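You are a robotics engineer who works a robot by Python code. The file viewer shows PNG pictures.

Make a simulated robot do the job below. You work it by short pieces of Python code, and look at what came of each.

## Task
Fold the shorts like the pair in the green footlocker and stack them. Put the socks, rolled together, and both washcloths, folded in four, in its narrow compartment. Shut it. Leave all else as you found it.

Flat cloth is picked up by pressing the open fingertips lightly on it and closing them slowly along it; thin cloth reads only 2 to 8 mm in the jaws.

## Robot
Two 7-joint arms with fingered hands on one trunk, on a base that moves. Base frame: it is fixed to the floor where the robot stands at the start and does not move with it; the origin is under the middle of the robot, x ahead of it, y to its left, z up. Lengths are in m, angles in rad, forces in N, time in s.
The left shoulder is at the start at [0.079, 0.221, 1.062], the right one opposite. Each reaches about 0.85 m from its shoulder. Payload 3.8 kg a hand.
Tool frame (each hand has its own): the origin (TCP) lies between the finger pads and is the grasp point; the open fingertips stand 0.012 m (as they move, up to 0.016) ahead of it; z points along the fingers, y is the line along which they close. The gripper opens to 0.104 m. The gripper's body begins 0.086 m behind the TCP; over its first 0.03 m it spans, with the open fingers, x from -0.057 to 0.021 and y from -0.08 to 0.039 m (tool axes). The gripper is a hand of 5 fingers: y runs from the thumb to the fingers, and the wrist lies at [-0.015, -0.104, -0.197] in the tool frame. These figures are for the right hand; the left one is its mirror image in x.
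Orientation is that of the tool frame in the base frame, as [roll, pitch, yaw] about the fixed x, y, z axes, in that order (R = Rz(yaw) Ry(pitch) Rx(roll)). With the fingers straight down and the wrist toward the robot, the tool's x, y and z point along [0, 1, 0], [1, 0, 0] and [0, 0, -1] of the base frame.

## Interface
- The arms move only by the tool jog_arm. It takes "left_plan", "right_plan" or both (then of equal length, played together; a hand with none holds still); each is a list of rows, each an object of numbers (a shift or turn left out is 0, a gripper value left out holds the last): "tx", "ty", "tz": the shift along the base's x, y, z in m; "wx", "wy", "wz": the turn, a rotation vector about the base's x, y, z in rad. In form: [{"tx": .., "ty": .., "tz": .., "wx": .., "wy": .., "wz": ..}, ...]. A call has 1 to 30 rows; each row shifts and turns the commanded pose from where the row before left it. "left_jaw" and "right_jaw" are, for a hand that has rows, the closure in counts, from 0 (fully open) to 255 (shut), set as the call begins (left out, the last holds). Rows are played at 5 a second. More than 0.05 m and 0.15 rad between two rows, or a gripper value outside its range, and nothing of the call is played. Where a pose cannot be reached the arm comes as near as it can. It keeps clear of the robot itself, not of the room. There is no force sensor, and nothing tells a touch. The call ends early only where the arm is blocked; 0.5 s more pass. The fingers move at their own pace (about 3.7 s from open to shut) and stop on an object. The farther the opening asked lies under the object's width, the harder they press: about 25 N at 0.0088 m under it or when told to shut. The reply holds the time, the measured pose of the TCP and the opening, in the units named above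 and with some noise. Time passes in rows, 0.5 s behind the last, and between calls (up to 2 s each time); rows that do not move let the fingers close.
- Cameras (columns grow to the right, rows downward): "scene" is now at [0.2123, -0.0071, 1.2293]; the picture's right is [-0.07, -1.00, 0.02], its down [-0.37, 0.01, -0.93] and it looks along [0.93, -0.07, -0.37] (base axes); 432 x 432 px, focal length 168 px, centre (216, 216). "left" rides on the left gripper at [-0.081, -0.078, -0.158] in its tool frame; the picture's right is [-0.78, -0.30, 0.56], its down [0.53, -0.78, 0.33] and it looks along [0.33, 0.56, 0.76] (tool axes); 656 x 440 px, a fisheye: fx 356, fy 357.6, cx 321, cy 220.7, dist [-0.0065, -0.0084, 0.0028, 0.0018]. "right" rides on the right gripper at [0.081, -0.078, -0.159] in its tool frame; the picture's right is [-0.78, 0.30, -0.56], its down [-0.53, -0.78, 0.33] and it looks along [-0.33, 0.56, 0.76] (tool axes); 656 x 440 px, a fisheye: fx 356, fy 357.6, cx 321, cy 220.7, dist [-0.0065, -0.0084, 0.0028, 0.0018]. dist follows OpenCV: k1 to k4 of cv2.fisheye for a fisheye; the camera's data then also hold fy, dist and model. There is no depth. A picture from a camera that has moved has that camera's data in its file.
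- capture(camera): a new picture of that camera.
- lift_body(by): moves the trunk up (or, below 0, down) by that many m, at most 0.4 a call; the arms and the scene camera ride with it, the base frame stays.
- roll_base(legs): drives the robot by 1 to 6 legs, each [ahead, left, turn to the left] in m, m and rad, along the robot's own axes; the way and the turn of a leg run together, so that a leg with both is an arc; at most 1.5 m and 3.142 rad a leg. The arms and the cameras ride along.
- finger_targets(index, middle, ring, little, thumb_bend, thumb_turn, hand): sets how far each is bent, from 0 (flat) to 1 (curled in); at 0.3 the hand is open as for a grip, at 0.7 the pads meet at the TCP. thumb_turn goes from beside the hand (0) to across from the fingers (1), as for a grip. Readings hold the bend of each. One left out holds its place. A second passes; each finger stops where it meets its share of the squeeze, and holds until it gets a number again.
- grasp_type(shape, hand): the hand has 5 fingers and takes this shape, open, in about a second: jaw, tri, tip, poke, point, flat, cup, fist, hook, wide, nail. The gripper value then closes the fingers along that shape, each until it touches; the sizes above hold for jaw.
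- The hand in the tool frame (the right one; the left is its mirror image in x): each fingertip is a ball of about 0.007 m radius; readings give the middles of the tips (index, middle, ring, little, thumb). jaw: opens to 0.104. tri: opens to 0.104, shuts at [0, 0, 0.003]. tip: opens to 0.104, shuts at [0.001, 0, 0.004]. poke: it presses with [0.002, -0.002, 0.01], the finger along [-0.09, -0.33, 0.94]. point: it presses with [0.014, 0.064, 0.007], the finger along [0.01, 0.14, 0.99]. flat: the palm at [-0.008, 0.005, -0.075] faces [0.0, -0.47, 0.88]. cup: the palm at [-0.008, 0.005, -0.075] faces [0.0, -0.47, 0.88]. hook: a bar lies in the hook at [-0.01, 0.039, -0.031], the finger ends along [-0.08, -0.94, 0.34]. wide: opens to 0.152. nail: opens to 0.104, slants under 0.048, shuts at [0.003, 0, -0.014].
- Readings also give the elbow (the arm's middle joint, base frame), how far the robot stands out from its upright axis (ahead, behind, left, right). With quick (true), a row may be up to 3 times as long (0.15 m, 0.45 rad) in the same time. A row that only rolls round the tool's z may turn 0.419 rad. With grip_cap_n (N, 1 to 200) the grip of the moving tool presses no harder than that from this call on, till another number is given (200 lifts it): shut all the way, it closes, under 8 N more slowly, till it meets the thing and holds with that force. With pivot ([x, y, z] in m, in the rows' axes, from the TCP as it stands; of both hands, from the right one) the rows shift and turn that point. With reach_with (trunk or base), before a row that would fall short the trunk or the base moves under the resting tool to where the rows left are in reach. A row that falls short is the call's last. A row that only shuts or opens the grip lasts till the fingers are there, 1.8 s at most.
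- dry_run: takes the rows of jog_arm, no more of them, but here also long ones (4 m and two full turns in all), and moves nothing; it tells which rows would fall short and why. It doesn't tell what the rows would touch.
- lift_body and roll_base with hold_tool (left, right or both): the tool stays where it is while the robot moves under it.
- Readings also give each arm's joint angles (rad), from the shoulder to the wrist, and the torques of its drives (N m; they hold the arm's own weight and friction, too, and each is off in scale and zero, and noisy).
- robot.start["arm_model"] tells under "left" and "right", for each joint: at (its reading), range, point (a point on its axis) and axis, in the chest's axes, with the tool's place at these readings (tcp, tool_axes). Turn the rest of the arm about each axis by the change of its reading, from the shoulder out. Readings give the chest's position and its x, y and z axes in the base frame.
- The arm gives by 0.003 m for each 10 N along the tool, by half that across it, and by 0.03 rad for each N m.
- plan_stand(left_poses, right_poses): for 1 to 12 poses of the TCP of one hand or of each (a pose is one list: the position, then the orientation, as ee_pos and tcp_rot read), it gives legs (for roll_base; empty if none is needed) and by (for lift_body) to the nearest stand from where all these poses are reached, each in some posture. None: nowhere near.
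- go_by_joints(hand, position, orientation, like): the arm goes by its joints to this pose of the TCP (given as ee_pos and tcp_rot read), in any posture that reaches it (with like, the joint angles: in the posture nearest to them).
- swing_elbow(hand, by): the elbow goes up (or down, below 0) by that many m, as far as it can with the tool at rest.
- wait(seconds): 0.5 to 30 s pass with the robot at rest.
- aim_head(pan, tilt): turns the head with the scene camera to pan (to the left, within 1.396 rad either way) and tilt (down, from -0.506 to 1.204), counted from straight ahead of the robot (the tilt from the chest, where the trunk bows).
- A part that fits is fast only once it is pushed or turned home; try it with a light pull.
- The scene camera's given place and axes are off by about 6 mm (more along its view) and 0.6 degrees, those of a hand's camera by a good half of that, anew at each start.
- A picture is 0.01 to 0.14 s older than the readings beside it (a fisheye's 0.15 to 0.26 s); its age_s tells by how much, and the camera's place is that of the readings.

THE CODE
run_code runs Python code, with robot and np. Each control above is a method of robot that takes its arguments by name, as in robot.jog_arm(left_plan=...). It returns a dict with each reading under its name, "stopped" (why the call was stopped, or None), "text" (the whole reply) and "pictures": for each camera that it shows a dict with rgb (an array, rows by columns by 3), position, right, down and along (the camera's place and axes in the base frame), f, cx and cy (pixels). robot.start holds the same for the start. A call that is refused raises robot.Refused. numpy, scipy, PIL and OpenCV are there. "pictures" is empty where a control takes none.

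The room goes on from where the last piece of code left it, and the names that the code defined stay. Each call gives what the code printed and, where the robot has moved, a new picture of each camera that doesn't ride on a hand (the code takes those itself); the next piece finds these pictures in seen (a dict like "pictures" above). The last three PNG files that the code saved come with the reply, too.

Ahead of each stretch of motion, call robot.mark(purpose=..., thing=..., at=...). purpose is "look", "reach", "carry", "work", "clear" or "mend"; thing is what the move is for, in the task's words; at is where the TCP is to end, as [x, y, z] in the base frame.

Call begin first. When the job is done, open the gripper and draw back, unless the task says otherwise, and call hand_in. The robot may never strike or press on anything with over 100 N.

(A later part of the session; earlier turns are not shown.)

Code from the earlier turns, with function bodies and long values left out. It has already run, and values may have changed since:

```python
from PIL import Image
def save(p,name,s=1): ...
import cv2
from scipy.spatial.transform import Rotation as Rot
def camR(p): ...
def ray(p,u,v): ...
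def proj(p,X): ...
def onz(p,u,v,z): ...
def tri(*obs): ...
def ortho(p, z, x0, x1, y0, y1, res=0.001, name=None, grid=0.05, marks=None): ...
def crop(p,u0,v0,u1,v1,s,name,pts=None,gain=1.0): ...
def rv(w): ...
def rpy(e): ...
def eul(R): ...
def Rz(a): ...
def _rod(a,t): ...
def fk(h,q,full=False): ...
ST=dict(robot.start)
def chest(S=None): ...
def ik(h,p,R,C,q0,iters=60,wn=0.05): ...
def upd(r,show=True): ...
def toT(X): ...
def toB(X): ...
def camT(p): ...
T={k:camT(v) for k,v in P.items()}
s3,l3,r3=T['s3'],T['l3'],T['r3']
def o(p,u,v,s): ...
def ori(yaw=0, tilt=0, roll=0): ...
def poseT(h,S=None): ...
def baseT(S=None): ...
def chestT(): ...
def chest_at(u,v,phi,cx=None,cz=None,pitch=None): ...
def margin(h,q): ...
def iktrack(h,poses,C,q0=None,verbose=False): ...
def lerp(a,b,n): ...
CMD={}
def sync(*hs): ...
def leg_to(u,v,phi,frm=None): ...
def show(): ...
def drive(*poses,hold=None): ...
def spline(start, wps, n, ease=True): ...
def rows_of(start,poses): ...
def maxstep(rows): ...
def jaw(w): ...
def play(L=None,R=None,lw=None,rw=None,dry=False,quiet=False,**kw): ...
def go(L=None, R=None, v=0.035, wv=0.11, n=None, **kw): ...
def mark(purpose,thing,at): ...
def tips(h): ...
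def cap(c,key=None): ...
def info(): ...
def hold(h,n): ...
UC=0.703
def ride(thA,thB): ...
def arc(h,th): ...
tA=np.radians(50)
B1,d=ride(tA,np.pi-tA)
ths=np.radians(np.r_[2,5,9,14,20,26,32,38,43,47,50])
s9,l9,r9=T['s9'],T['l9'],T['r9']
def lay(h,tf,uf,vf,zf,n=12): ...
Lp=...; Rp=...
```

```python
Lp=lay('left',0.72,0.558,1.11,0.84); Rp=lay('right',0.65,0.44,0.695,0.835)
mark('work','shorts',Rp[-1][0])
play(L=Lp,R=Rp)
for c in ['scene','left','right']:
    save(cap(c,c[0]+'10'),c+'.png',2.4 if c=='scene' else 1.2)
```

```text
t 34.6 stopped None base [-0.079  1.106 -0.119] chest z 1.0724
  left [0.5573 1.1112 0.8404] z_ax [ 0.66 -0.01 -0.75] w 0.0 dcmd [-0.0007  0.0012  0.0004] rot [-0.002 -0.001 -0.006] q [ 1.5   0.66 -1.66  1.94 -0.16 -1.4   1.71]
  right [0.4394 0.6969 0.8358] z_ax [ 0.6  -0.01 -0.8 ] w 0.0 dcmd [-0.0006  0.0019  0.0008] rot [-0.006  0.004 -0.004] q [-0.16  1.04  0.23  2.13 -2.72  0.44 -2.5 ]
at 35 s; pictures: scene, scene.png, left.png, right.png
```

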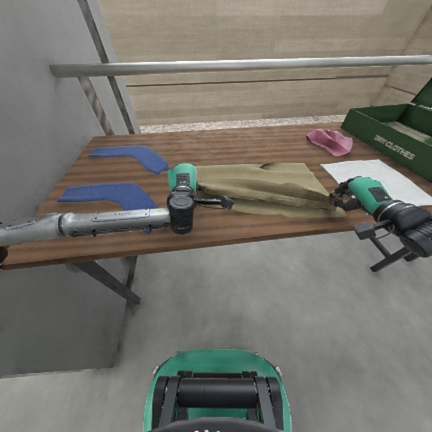

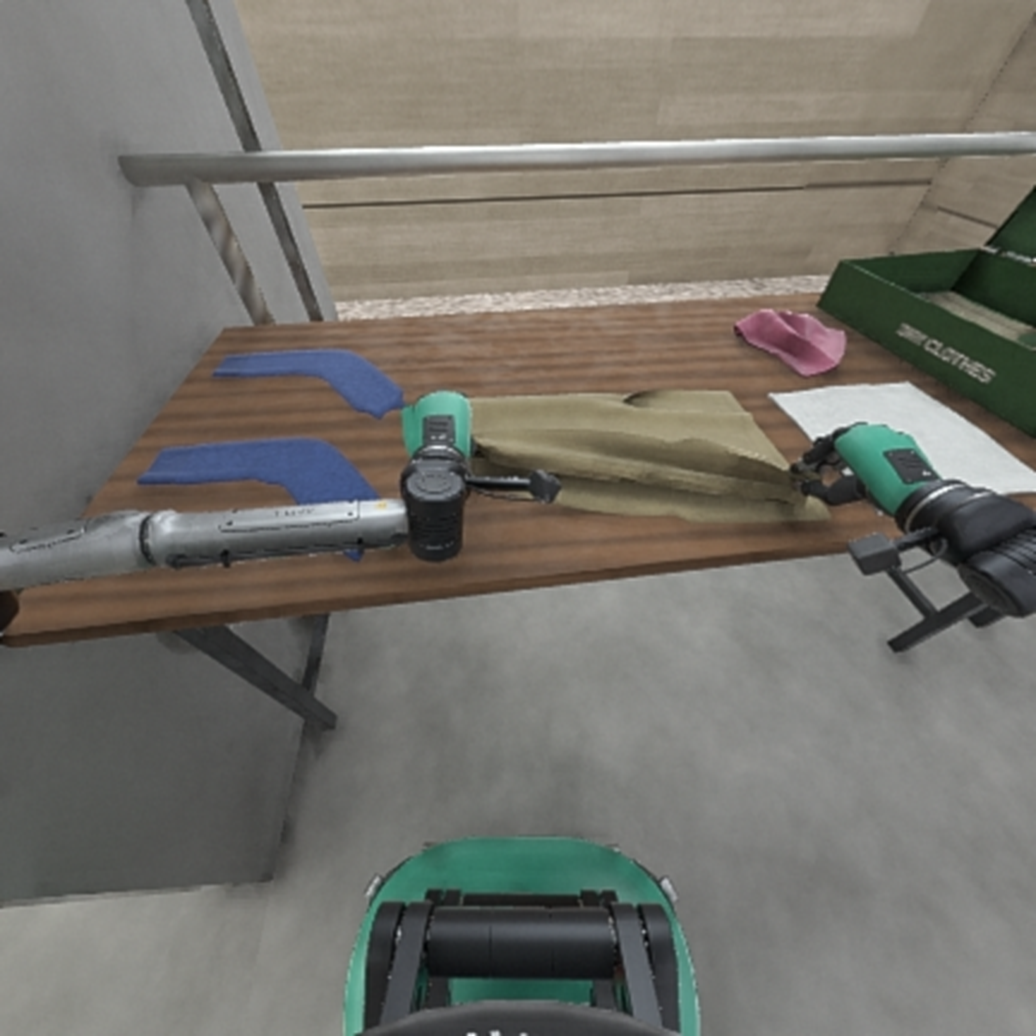

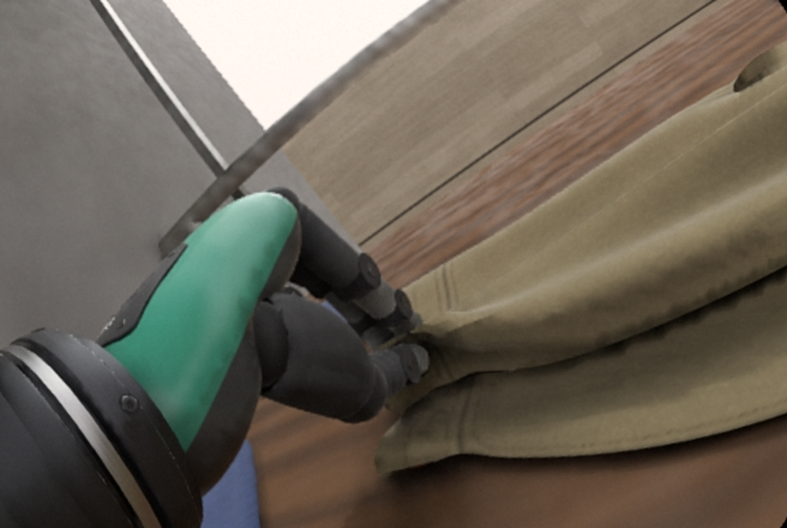

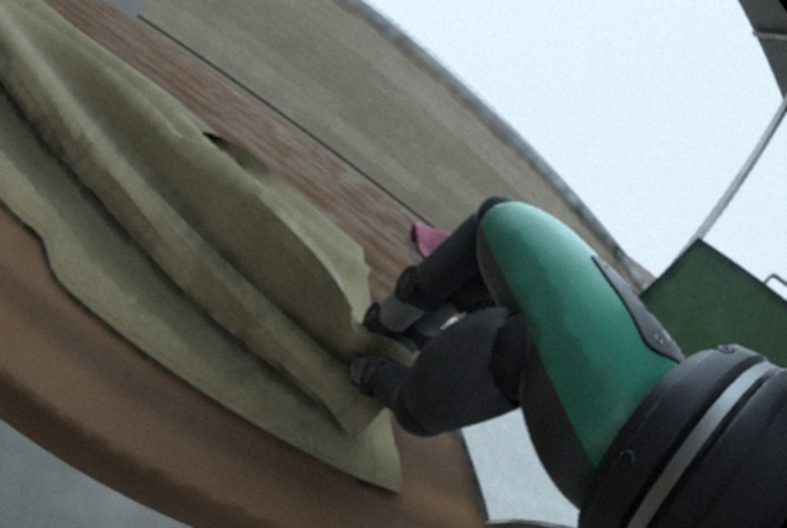

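```python
print(ST['right_elbow'],ST['left_elbow'])
def rel(h,offs):
    p,R=CMD[h]; return [(p+np.array(o_),R) for o_ in offs]
offs=[[-0.006,0,0],[-0.012,0,0.002],[-0.018,0,0.004],[-0.026,0,0.006],[-0.036,0,0.007],[-0.05,0,0.008],[-0.065,0,0.009],[-0.08,0,0.012],[-0.095,0,0.022],[-0.105,0,0.04],[-0.11,0,0.06]]
Lp=rel('left',offs)
Rp=[(p,ori(tilt=0.65-0.45*min(1,i/9))) for i,(p,R) in enumerate(rel('right',offs))]
Lp=[(p,ori(tilt=0.72-0.4*min(1,i/9))) for i,(p,R) in enumerate(Lp)]
play(L=Lp,R=Rp,dry=True)
```

```text
[-0.195, 0.601, 0.9219] [0.0199, 1.469, 0.984]
{'left_plan': array([0.021, 0.044]), 'right_plan': array([0.021, 0.05 ])}
every row is in reach
left fingertips at the last pose, as now bent (base frame): [[0.252, 1.166, 0.897], [0.247, 1.182, 0.897], [0.24, 1.199, 0.9], [0.236, 1.214, 0.913], [0.236, 1.168, 0.894]]
right fingertips at the last pose, as now bent (base frame): [[0.203, 0.749, 0.893], [0.205, 0.732, 0.892], [0.206, 0.716, 0.895], [0.209, 0.7, 0.909], [0.191, 0.741, 0.892]]
at 35 s; pictures: scene
```

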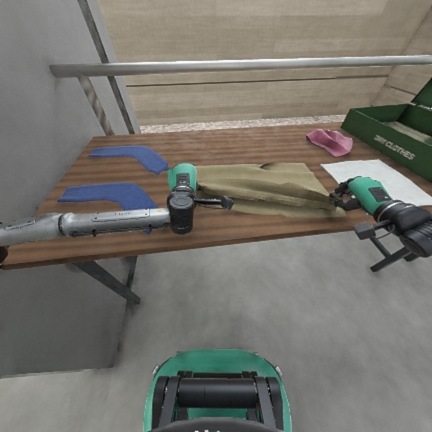

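```python
mark('clear','shorts',Rp[-1][0])
play(L=Lp[:4],R=Rp[:4],lw=0.04,rw=0.04)
for c in ['scene','left','right']:
    save(cap(c,c[0]+'11'),c+'.png',2.4 if c=='scene' else 1.2)
```

```text
t 36.0 stopped None base [-0.079  1.106 -0.119] chest z 1.0724
  left [0.5306 1.1109 0.8468] z_ax [ 0.56 -0.   -0.83] w 0.0407 dcmd [-0.0014  0.0009  0.0008] rot [-0.    -0.002 -0.004] q [ 1.52  0.69 -1.59  2.03  0.03 -1.45  1.62]
  right [0.4134 0.6956 0.8417] z_ax [ 0.48 -0.   -0.88] w 0.0401 dcmd [-0.0006  0.0006  0.0007] rot [-0.002 -0.005 -0.006] q [-0.34  1.16  0.43  2.2  -2.52  0.56 -2.52]
at 36 s; pictures: scene, scene.png, left.png, right.png
```

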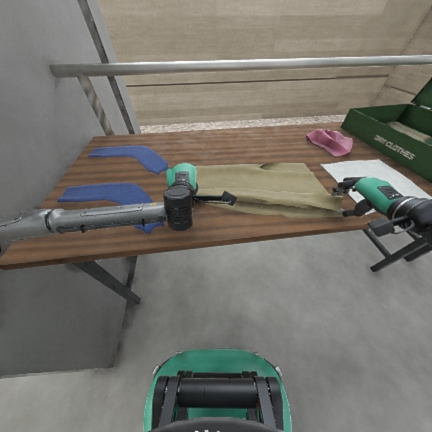

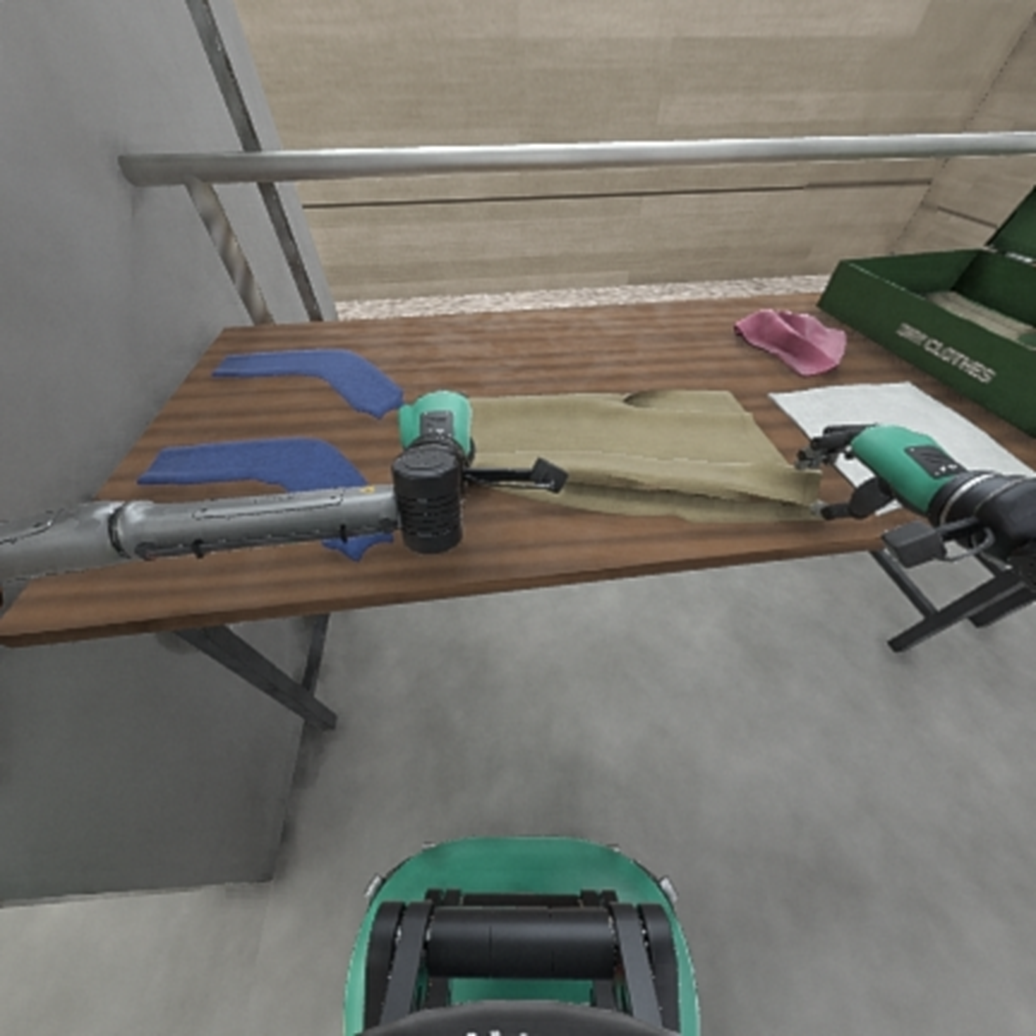

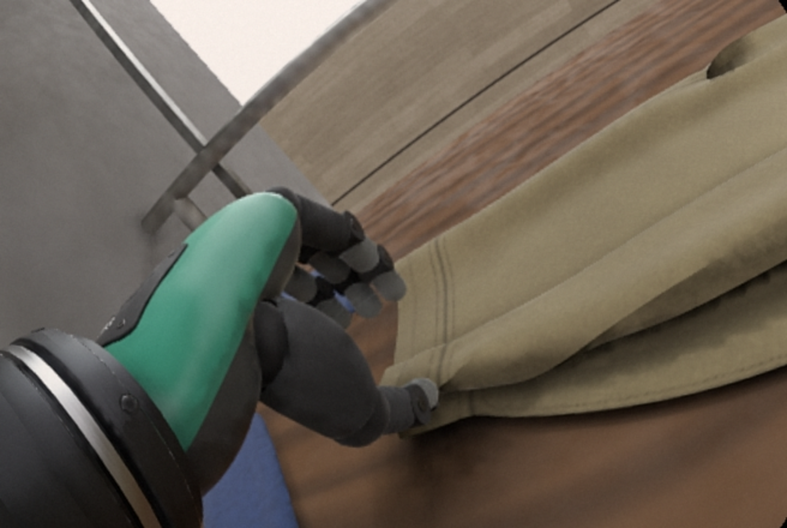

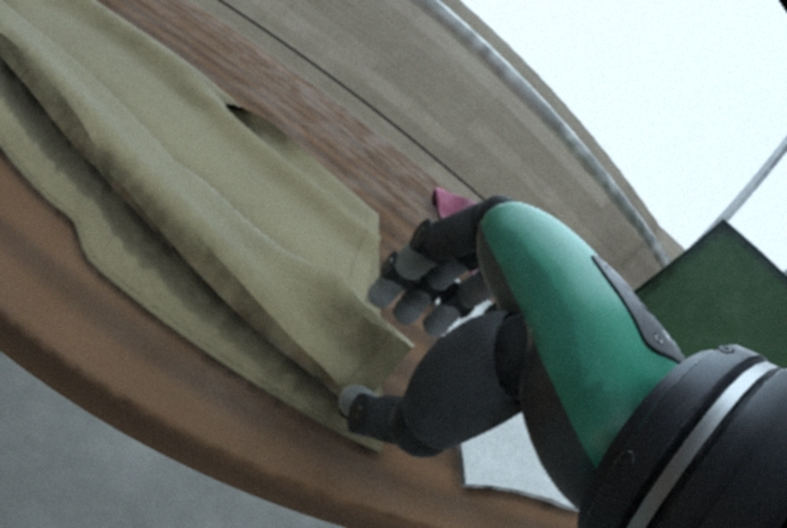

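```python
dz=[-0.004,-0.009,-0.012,-0.014,-0.015,-0.01,0]
L2=[(p+[0,0,d_],R) for (p,R),d_ in zip(Lp[4:],dz)]; R2=[(p+[0,0,d_],R) for (p,R),d_ in zip(Rp[4:],dz)]
play(L=L2,R=R2)
for c in ['scene','left','right']:
    save(cap(c,c[0]+'12'),c+'.png',2.4 if c=='scene' else 1.2)
```

```text
t 38.0 stopped None base [-0.079  1.106 -0.119] chest z 1.0714
  left [0.4471 1.1107 0.9007] z_ax [ 0.32  0.   -0.95] w 0.0405 dcmd [-0.0009  0.0007  0.0007] rot [ 0.002 -0.003 -0.003] q [ 1.62  0.71 -1.41  2.25  0.5  -1.7   1.51]
  right [0.3288 0.6966 0.8961] z_ax [ 0.2  -0.   -0.98] w 0.0403 dcmd [-0.0012  0.0016  0.0011] rot [-0.002 -0.003 -0.002] q [-0.52  1.12  0.94  2.38 -1.99  1.07 -2.8 ]
at 38 s; pictures: scene, scene.png, left.png, right.png
```

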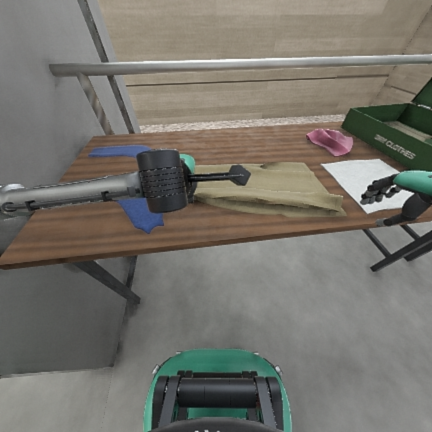

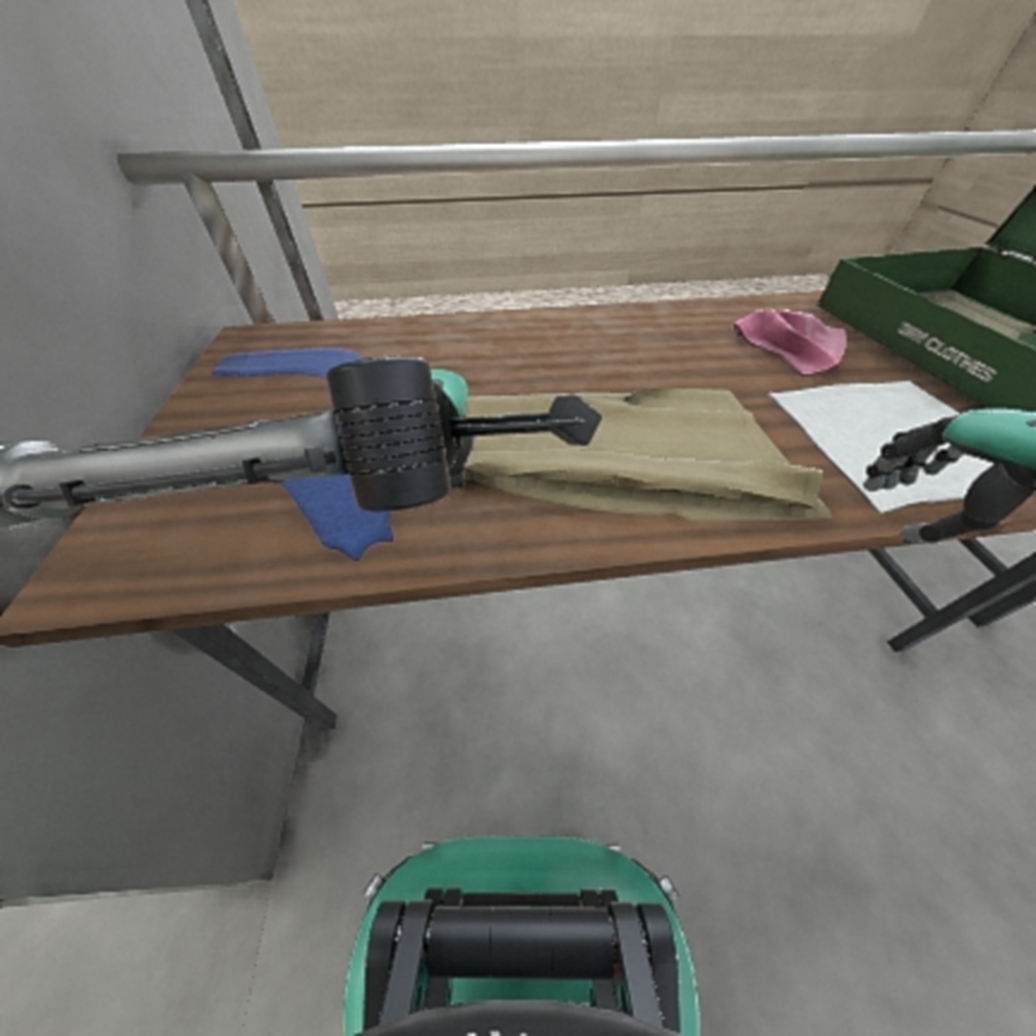

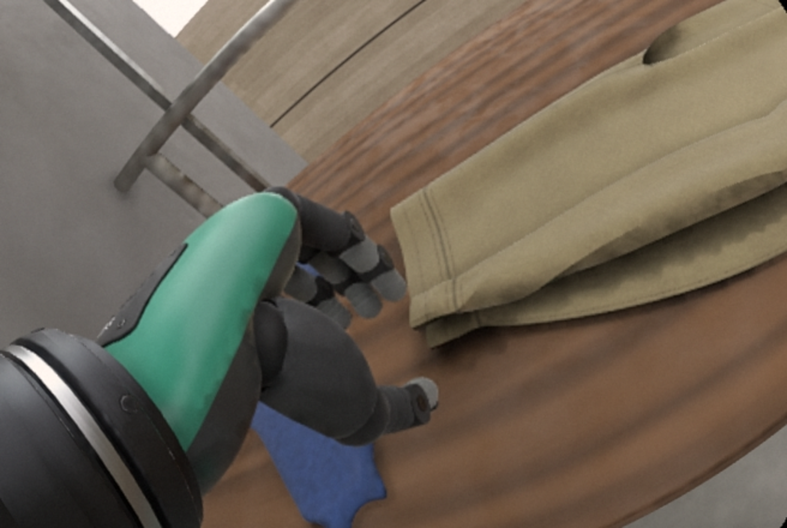

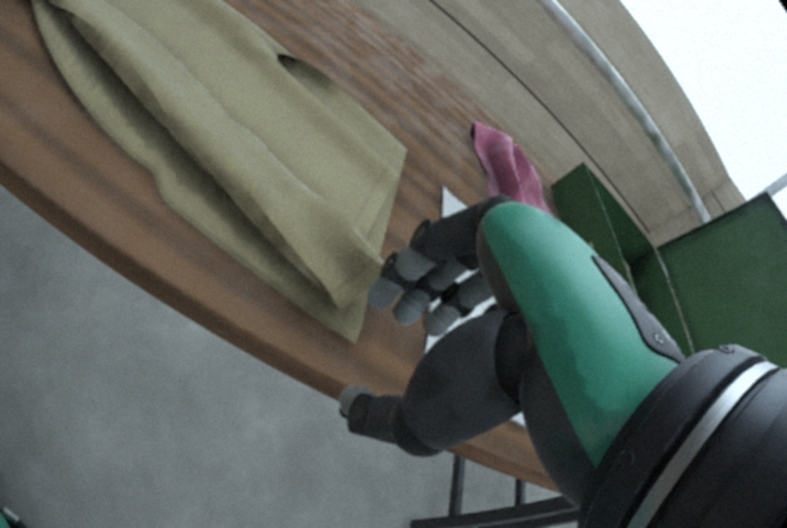

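```python
s12,l12,r12=T['s12'],T['l12'],T['r12']
def sweep(pa,pb,x0,x1,y0,y1,zs,res=0.002,win=7):
    def g(p,z):
        a=np.asarray(ortho(p,z,x0,x1,y0,y1,res,grid=0)).astype(np.float32).mean(2); return a
    best=None
    sc=[]
    for z in zs:
        a=g(pa,z);b=g(pb,z)
        k=(win,win)
        ma=cv2.blur(a,k);mb=cv2.blur(b,k)
        va=cv2.blur(a*a,k)-ma*ma;vb=cv2.blur(b*b,k)-mb*mb
        sc.append((cv2.blur(a*b,k)-ma*mb)/np.sqrt((va+0.5)*(vb+0.5)))
    sc=np.array(sc); return np.array(zs)[sc.argmax(0)],sc.max(0)
ims=[ortho(p,0.82,0.35,0.78,0.6,1.2,0.0012) for p in [s12,l12,r12]]
W=Image.new('RGB',(1000,720))
for i,im in enumerate(ims): W.paste(im,((i%2)*500,(i//2)*360))
W.save('a.png')
crop(r12,0,0,360,300,3,'b.png',gain=1.4)
crop(l12,320,0,656,310,3,'c.png',gain=1.4)
```

```text
at 38 s; pictures: a.png, b.png, c.png
```

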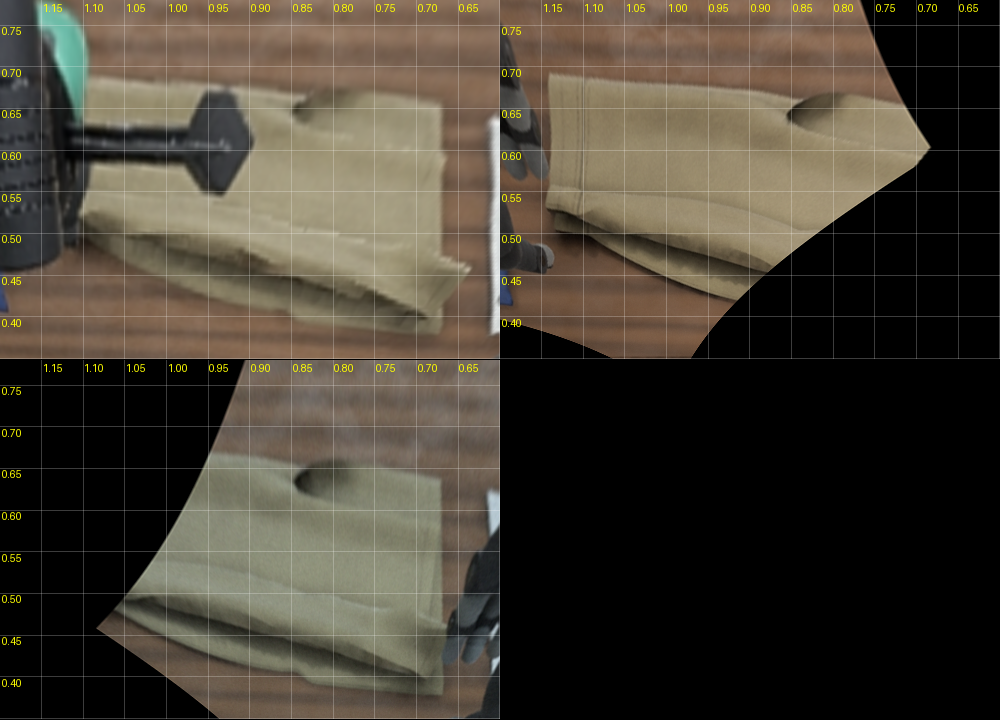

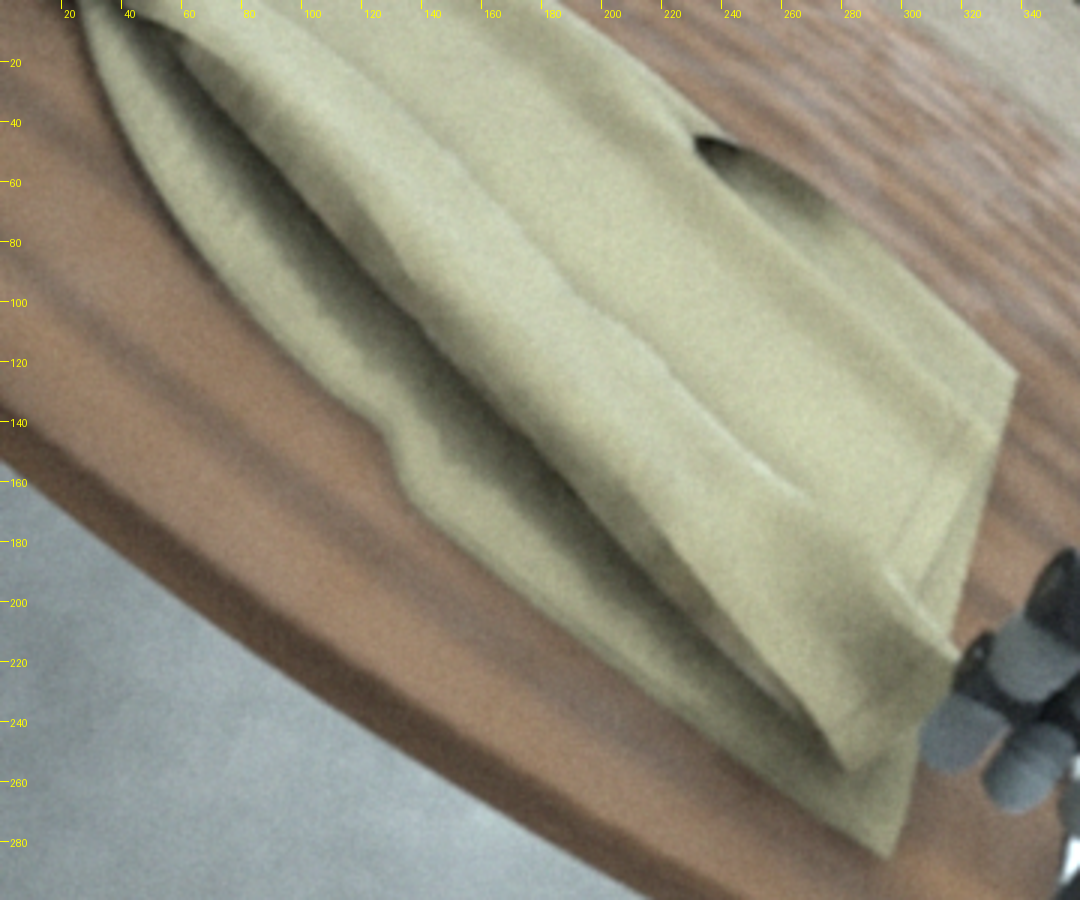

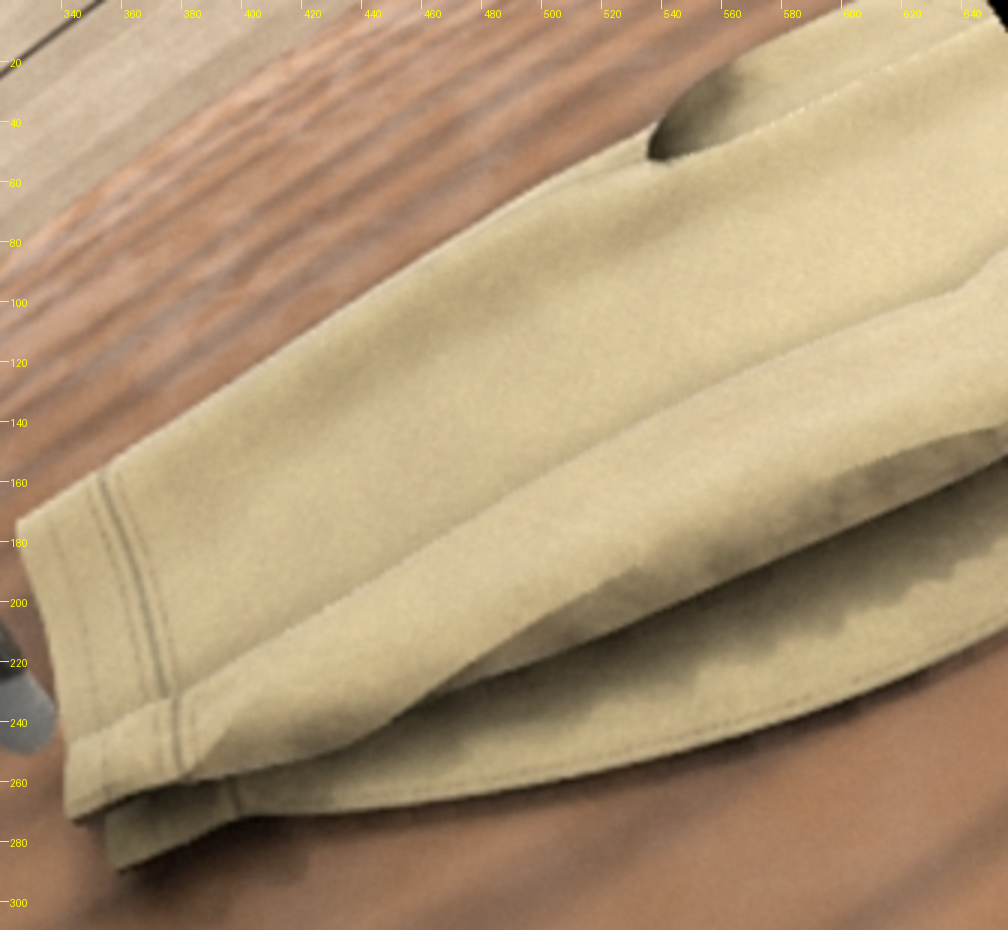

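```python
crop(s12,240,150,360,230,8,'a.png',gain=1.3)
print('top inseam hem',tri((r12,331,145),o(s12,752,412,2.4)))
print('bottom inseam hem',tri((r12,338,124),o(s12,731,392,2.4)))
print('crotch',tri((l12,535,50),(r12,231,48)))
print('flap hem corner',tri((r12,317,218),o(s12,822,468,2.4)))
print('bend hem',tri((r12,282,256),o(s12,812,505,2.4)))
print('bottom hem corner',tri((r12,295,285),o(s12,832,518,2.4)))
print('notch',tri((l12,641,93),(r12,196,100)))
l11,r11,l10,r10=T['l11'],T['r11'],T['l10'],T['r10']
print('waist fold',tri((l12,325,174),o(l11,394,262,1.2)),tri((l12,353,157),o(l11,434,237,1.2)))
print('top inseam hem',tri((r12,331,145),o(r11,376,243,1.2)))
crop(r11,150,60,400,400,3,'b.png',gain=1.4)
```

```text
top inseam hem (array([0.582 , 0.6736, 0.824 ]), [0.0038, 0.0038])
bottom inseam hem (array([0.6538, 0.6678, 0.8136]), [0.003, 0.003])
crotch (array([0.6559, 0.8486, 0.8099]), [0.0045, 0.0045])
flap hem corner (array([0.4206, 0.6857, 0.8597]), [0.0028, 0.0028])
bend hem (array([0.398 , 0.6896, 0.8222]), [0.0015, 0.0015])
bottom hem corner (array([0.384 , 0.6674, 0.8135]), [0.0, 0.0])
notch (array([0.5128, 0.8287, 0.8107]), [0.0004, 0.0004])
waist fold (array([0.6993, 1.1442, 0.8154]), [0.0006, 0.0006]) (array([0.6881, 1.1012, 0.8178]), [0.0006, 0.0006])
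top inseam hem (array([0.6293, 0.658 , 0.7905]), [0.0024, 0.0024])
at 38 s; pictures: a.png, b.png
```

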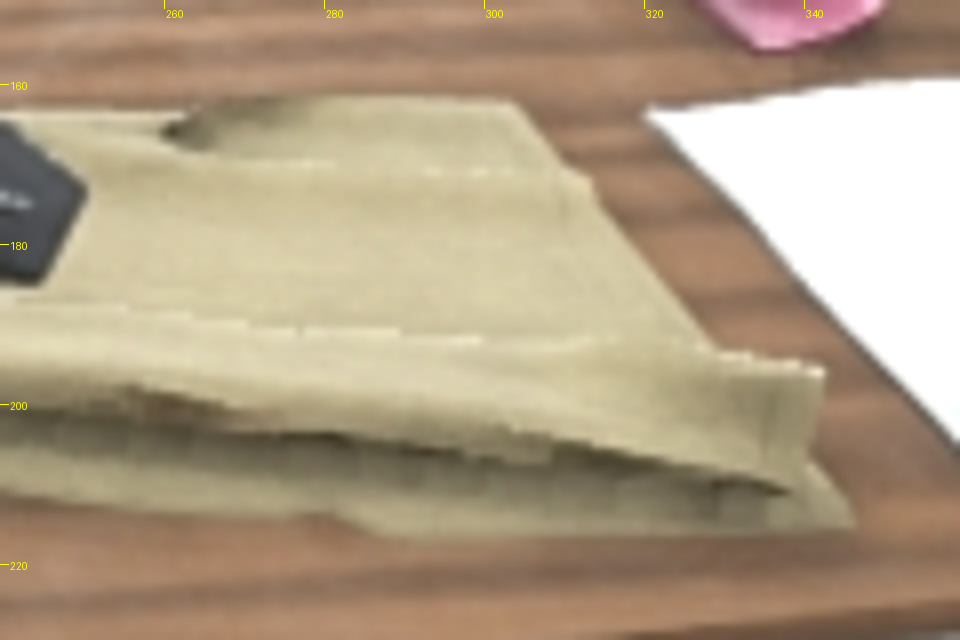

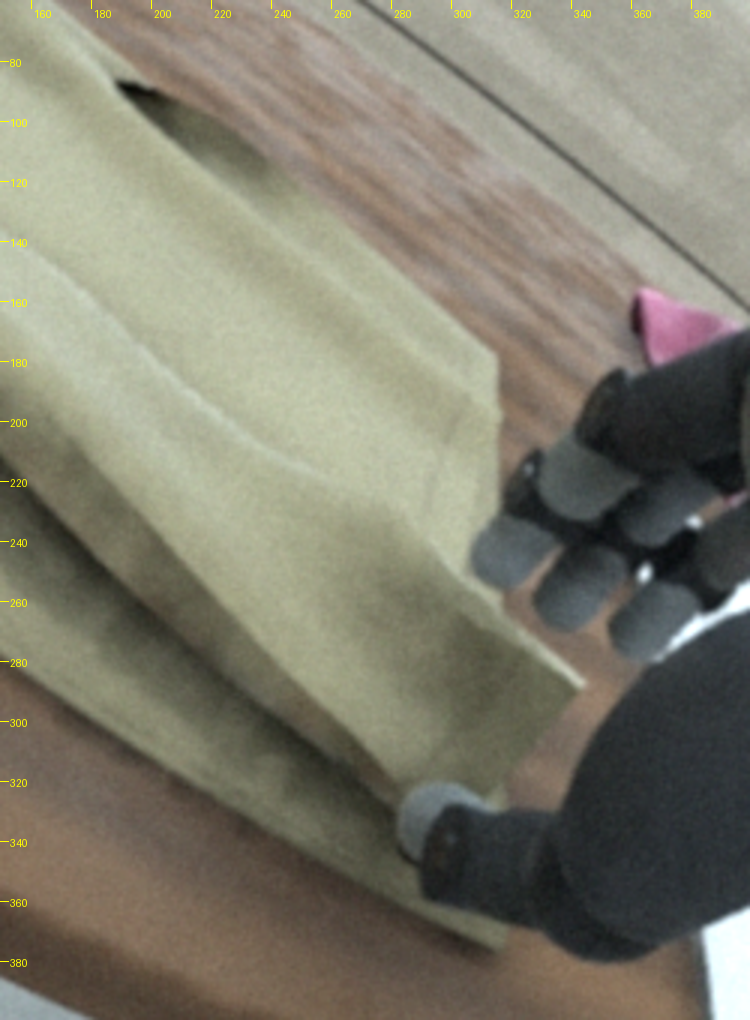

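```python
Rw=[([0.45,0.705,0.91],ori(tilt=0.1)),([0.585,0.715,0.875],ori())]
Lw=[([0.55,1.02,0.90],ori(tilt=0.1))]
iktrack('right',spline(CMD['right'],Rw+[([0.585,0.715,0.82],ori()),([0.655,0.715,0.835],ori(tilt=0.25))],8),chestT(),verbose=True)
go(L=Lw,R=Rw,dry=True)
mark('mend','shorts',Rw[-1][0])
go(L=Lw,R=Rw,rw=0.045,lw=0.06)
for c in ['scene','left','right']:
    save(cap(c,c[0]+'13'),c+'.png',2.4 if c=='scene' else 1.5)
```

```text
r [0.355 0.697 0.901] err 0.000 0.000 q [-0.48  1.26  0.88  2.29 -1.97  1.05 -2.73] mm 0.22 elbow [-0.09  0.6   1.  ]
r [0.393 0.7   0.907] err 0.000 0.000 q [-0.42  1.48  0.78  2.16 -1.92  0.98 -2.65] mm 0.35 elbow [-0.05  0.58  1.04]
r [0.451 0.705 0.91 ] err 0.000 0.000 q [-0.43  1.82  0.68  1.94 -1.76  0.82 -2.58] mm 0.42 elbow [0.01 0.59 1.12]
r [0.54  0.712 0.899] err 0.000 0.000 q [-0.66  2.22  0.72  1.54 -1.45  0.66 -2.7 ] mm 0.30 elbow [0.11 0.64 1.16]
r [0.585 0.715 0.87 ] err 0.000 0.000 q [-0.86  2.39  0.8   1.26 -1.28  0.66 -2.85] mm 0.15 elbow [0.16 0.67 1.15]
r [0.587 0.715 0.82 ] err 0.000 0.000 q [-0.93  2.4   0.75  1.27 -1.35  0.51 -2.77] mm 0.17 elbow [0.17 0.67 1.13]
r [0.621 0.715 0.825] err 0.000 0.000 q [-0.97  2.44  0.74  1.21 -1.41  0.36 -2.71] mm 0.13 elbow [0.18 0.68 1.12]
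r [0.655 0.715 0.835] err 0.000 0.001 q [-1.04  2.49  0.8   1.07 -1.37  0.31 -2.77] mm 0.07 elbow [0.19 0.69 1.11]
{'left_plan': array([0.017, 0.028]), 'right_plan': array([0.033, 0.026])}
every row is in reach
left fingertips at the last pose, as now bent (base frame): [[0.391, 1.1, 0.9], [0.387, 1.117, 0.9], [0.384, 1.134, 0.904], [0.383, 1.148, 0.916], [0.335, 1.097, 0.895]]
right fingertips at the last pose, as now bent (base frame): [[0.475, 0.818, 0.872], [0.478, 0.801, 0.872], [0.482, 0.784, 0.876], [0.485, 0.77, 0.888], [0.422, 0.802, 0.873]]
t 41.2 stopped None base [-0.079  1.106 -0.119] chest z 1.0712
  left [0.5494 1.0214 0.9007] z_ax [ 0.1  0.  -1. ] w 0.059 dcmd [-0.0006  0.0014  0.0007] rot [-0.  0.  0.] q [ 1.68  0.31 -1.34  1.53  0.72 -1.54  1.26]
  right [0.5847 0.7158 0.8763] z_ax [ 0. -0. -1.] w 0.0445 dcmd [-0.0003  0.0008  0.0013] rot [-0.002 -0.002  0.   ] q [-0.9   2.35  0.9   1.26 -1.36  0.71 -2.83]
at 41 s; pictures: scene, scene.png, left.png, right.png
```

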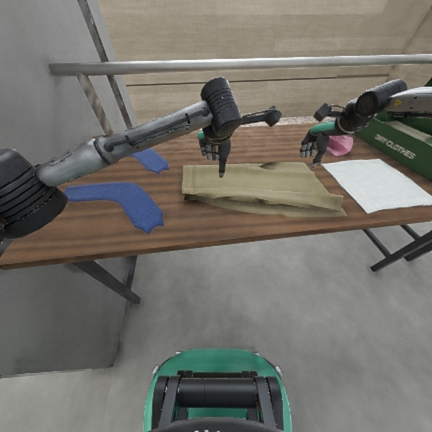

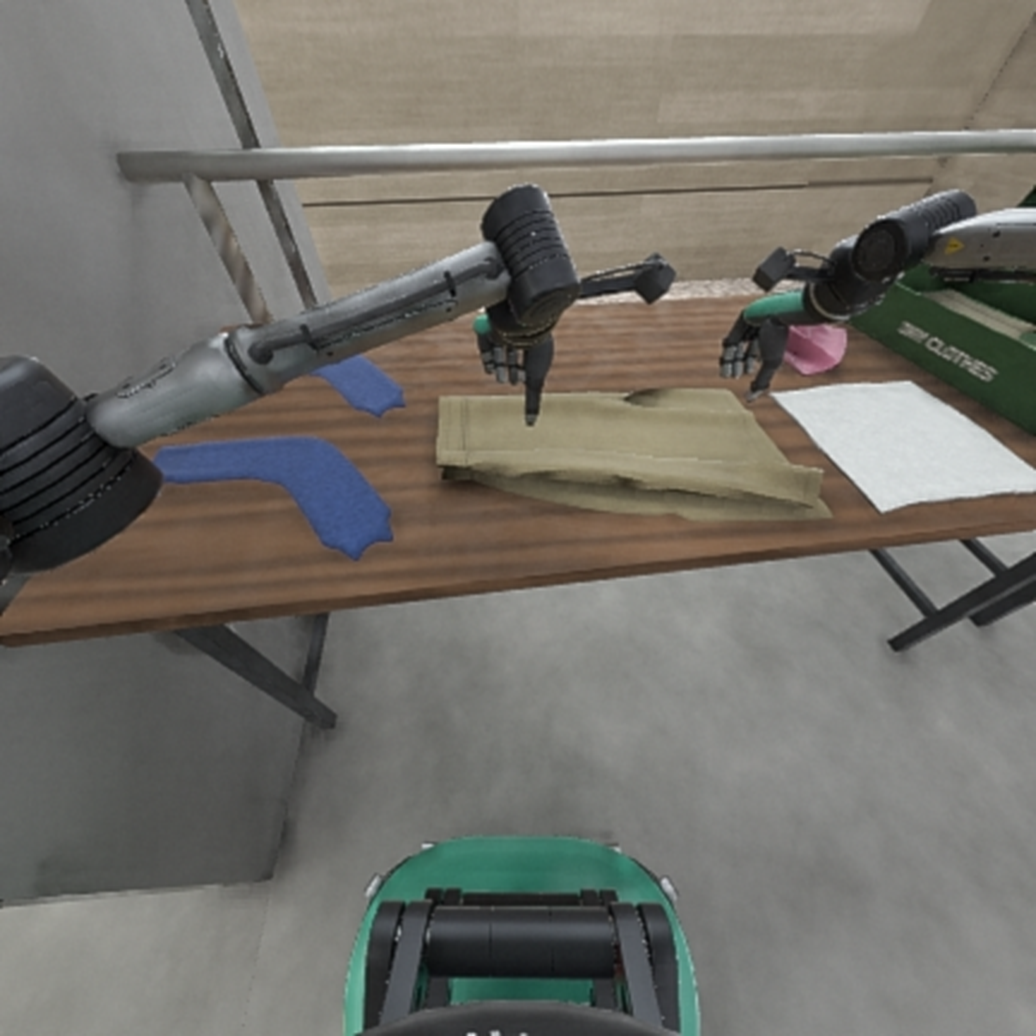

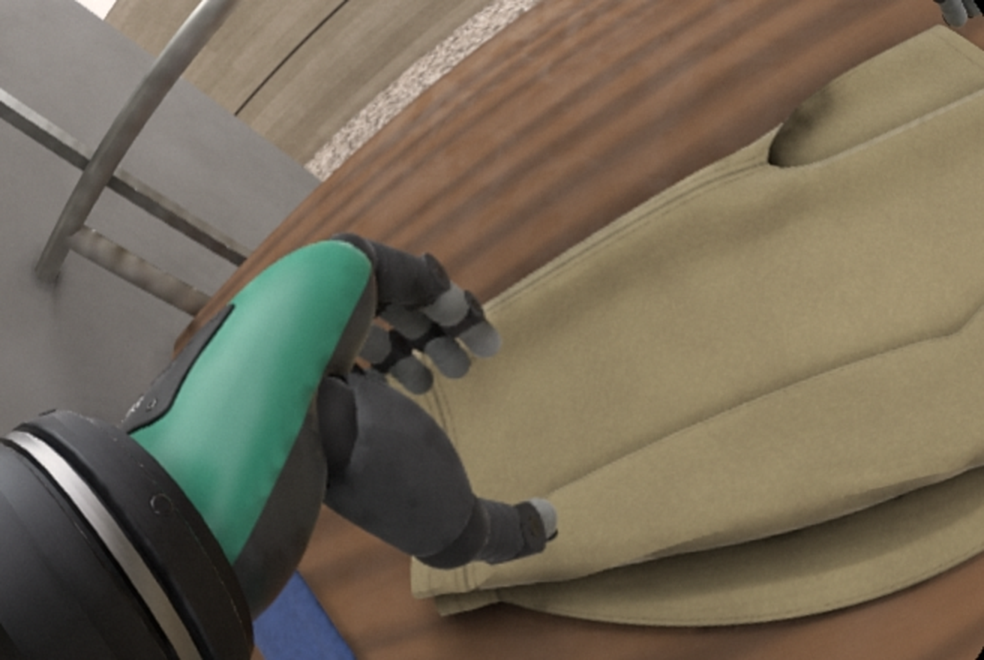

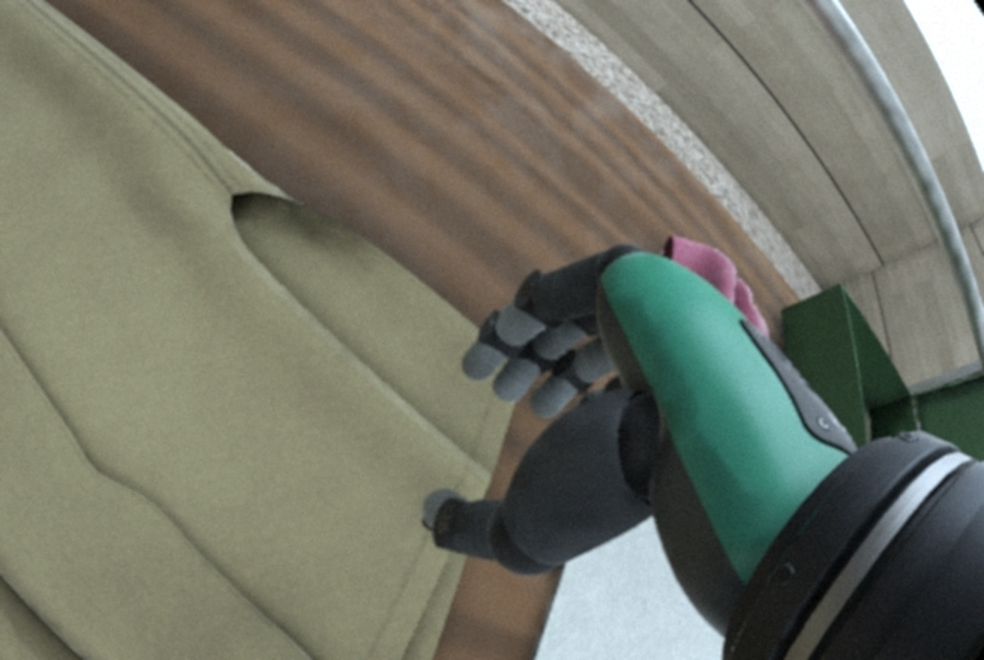

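```python
s13,l13,r13=T['s13'],T['l13'],T['r13']
print('notch',tri(o(l13,955,331,1.5),o(r13,97,470,1.5)))
print('crotch',tri(o(l13,770,157,1.5),o(r13,232,200,1.5)))
print('top inseam hem',tri(o(r13,490,472,1.5),(r12,331,145)))
for z in [0.812]:
    a=ortho(l13,z,0.35,0.75,0.62,1.17,0.0011);b=ortho(r13,z,0.35,0.75,0.62,1.17,0.0011)
    W=Image.new('RGB',(1000,364));W.paste(a,(0,0));W.paste(b,(500,0));W=W.resize((1500,546));W.save('a.png')
```

```text
notch (array([0.514 , 0.8303, 0.7998]), [0.0006, 0.0006])
crotch (array([0.6561, 0.8472, 0.8079]), [0.002, 0.002])
top inseam hem (array([0.6025, 0.6661, 0.8085]), [0.0024, 0.0024])
at 41 s; pictures: a.png
```

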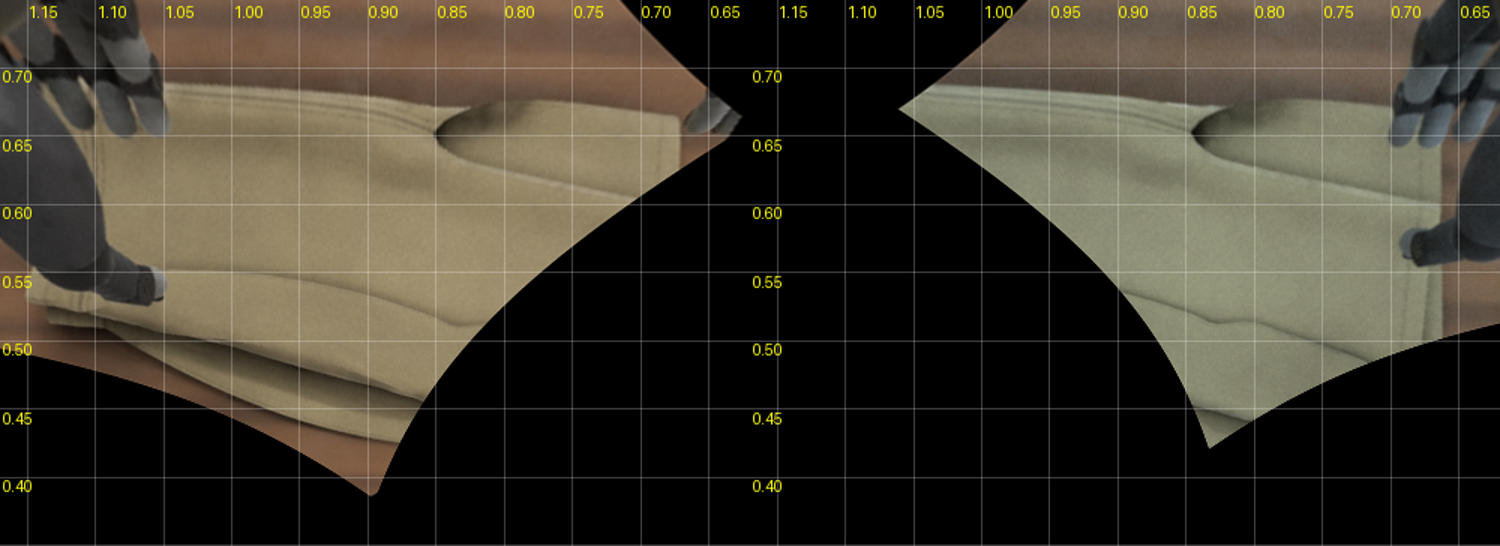

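```python
info()
mark('mend','shorts',[0.594,0.715,0.815])
go(R=[([0.594,0.715,0.815],ori(tilt=0.07))],v=0.016,rw=0.036)
info()
save(cap('right','r14'),'a.png',1.5)
```

```text
left tq [14.6, -1.22, 6.08, 1.1, -1.02, 0.28, 0.08] bend [0.47, 0.47, 0.47, 0.47, 0.47, 1.0] tipz [0.893  0.8931 0.8978 0.9097 0.8869]
  right tq [23.14, 1.27, 8.37, -3.35, -0.13, -0.81, 0.15] bend [0.53, 0.53, 0.53, 0.53, 0.53, 1.0] tipz [0.8654 0.8652 0.8699 0.8812 0.8664]
t 42.9 stopped None base [-0.079  1.106 -0.119] chest z 1.0728
  left [0.549  1.0213 0.9009] z_ax [ 0.1   0.   -0.99] w 0.059 dcmd [-0.001   0.0013  0.0009] rot [ 0.    -0.002  0.   ] q [ 1.68  0.3  -1.34  1.53  0.72 -1.53  1.26]
  right [0.5928 0.7161 0.8165] z_ax [ 0.06 -0.   -1.  ] w 0.0365 dcmd [-0.0012  0.0011  0.0015] rot [-0.004  0.005  0.   ] q [-1.01  2.36  0.87  1.26 -1.49  0.52 -2.72]
  left tq [14.95, -0.53, 6.16, 1.26, -1.0, 0.26, 0.1] bend [0.47, 0.47, 0.47, 0.47, 0.47, 1.0] tipz [0.8933 0.8933 0.8981 0.91   0.8871]
  right tq [22.03, 0.56, 8.25, -3.19, -0.04, -0.82, 0.1] bend [0.56, 0.56, 0.56, 0.56, 0.56, 1.0] tipz [0.8074 0.8072 0.8117 0.8231 0.8052]
at 43 s; pictures: scene, a.png
```

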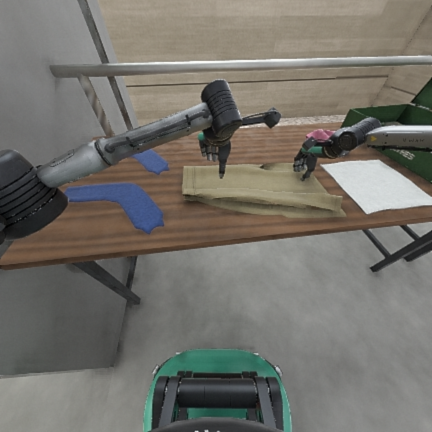

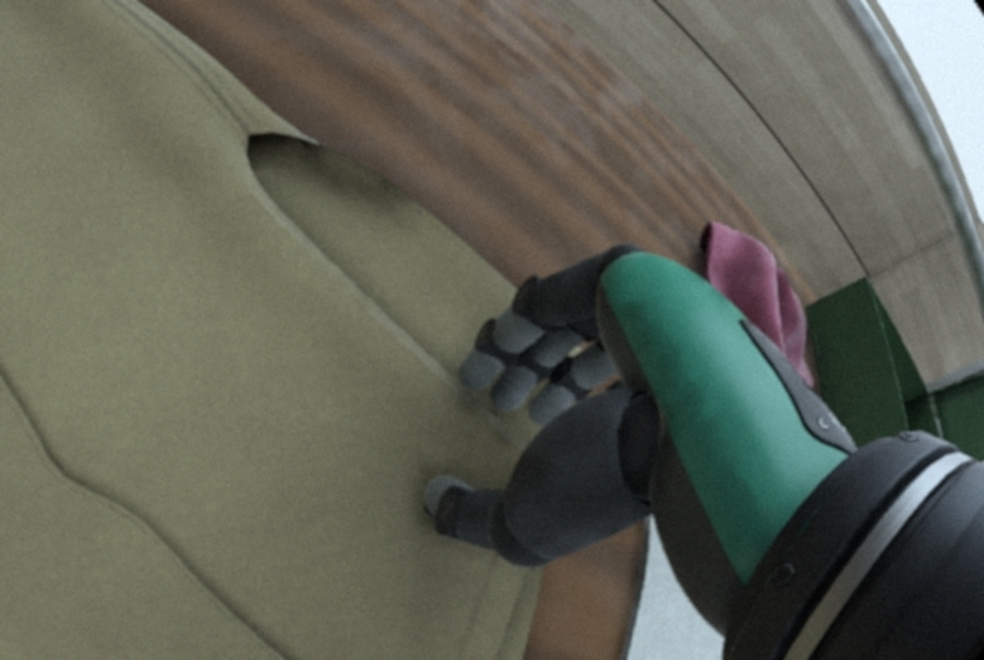

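```python
a=(np.array([0.594,0.715,0.8125]),ori(tilt=0.07)); b=(np.array([0.580,0.715,0.8125]),ori(tilt=0.05))
play(R=[a]+lerp(a,b,6)+[b]*2,rw=0); info()
save(cap('right','r15'),'a.png',1.5)
go(R=[([0.583,0.715,0.835],ori(tilt=0.08))],n=3)
save(cap('right','r16'),'b.png',1.5)
```

```text
t 45.2 stopped None base [-0.079  1.106 -0.119] chest z 1.0727
  left [0.549  1.0215 0.9008] z_ax [ 0.1  -0.   -0.99] w 0.059 dcmd [-0.001   0.0015  0.0008] rot [-0.002 -0.002  0.   ] q [ 1.68  0.31 -1.34  1.53  0.72 -1.53  1.26]
  right [0.5804 0.7169 0.8157] z_ax [ 0.05 -0.   -1.  ] w 0.0 dcmd [0.0004 0.0019 0.0032] rot [-0.002 -0.004  0.   ] q [-0.98  2.33  0.85  1.32 -1.51  0.53 -2.69]
  left tq [14.98, -0.34, 6.17, 1.45, -1.05, 0.23, 0.09] bend [0.47, 0.47, 0.47, 0.47, 0.47, 1.0] tipz [0.8932 0.8932 0.898  0.9098 0.887 ]
  right tq [19.68, 0.24, 5.95, -2.27, -0.04, 0.03, 0.06] bend [0.7, 0.7, 0.72, 0.72, 0.7, 1.0] tipz [0.8049 0.803  0.8088 0.8214 0.8044]
t 46.5 stopped None base [-0.079  1.106 -0.119] chest z 1.0727
  left [0.5491 1.0214 0.901 ] z_ax [ 0.1  -0.   -0.99] w 0.059 dcmd [-0.0009  0.0014  0.001 ] rot [-0.002 -0.002  0.   ] q [ 1.68  0.31 -1.34  1.53  0.72 -1.53  1.26]
  right [0.5819 0.7164 0.8358] z_ax [ 0.08 -0.   -1.  ] w 0.0 dcmd [-0.0011  0.0014  0.0008] rot [-0.005 -0.004  0.001] q [-0.93  2.31  0.84  1.36 -1.53  0.53 -2.67]
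at 47 s; pictures: scene, a.png, b.png
```

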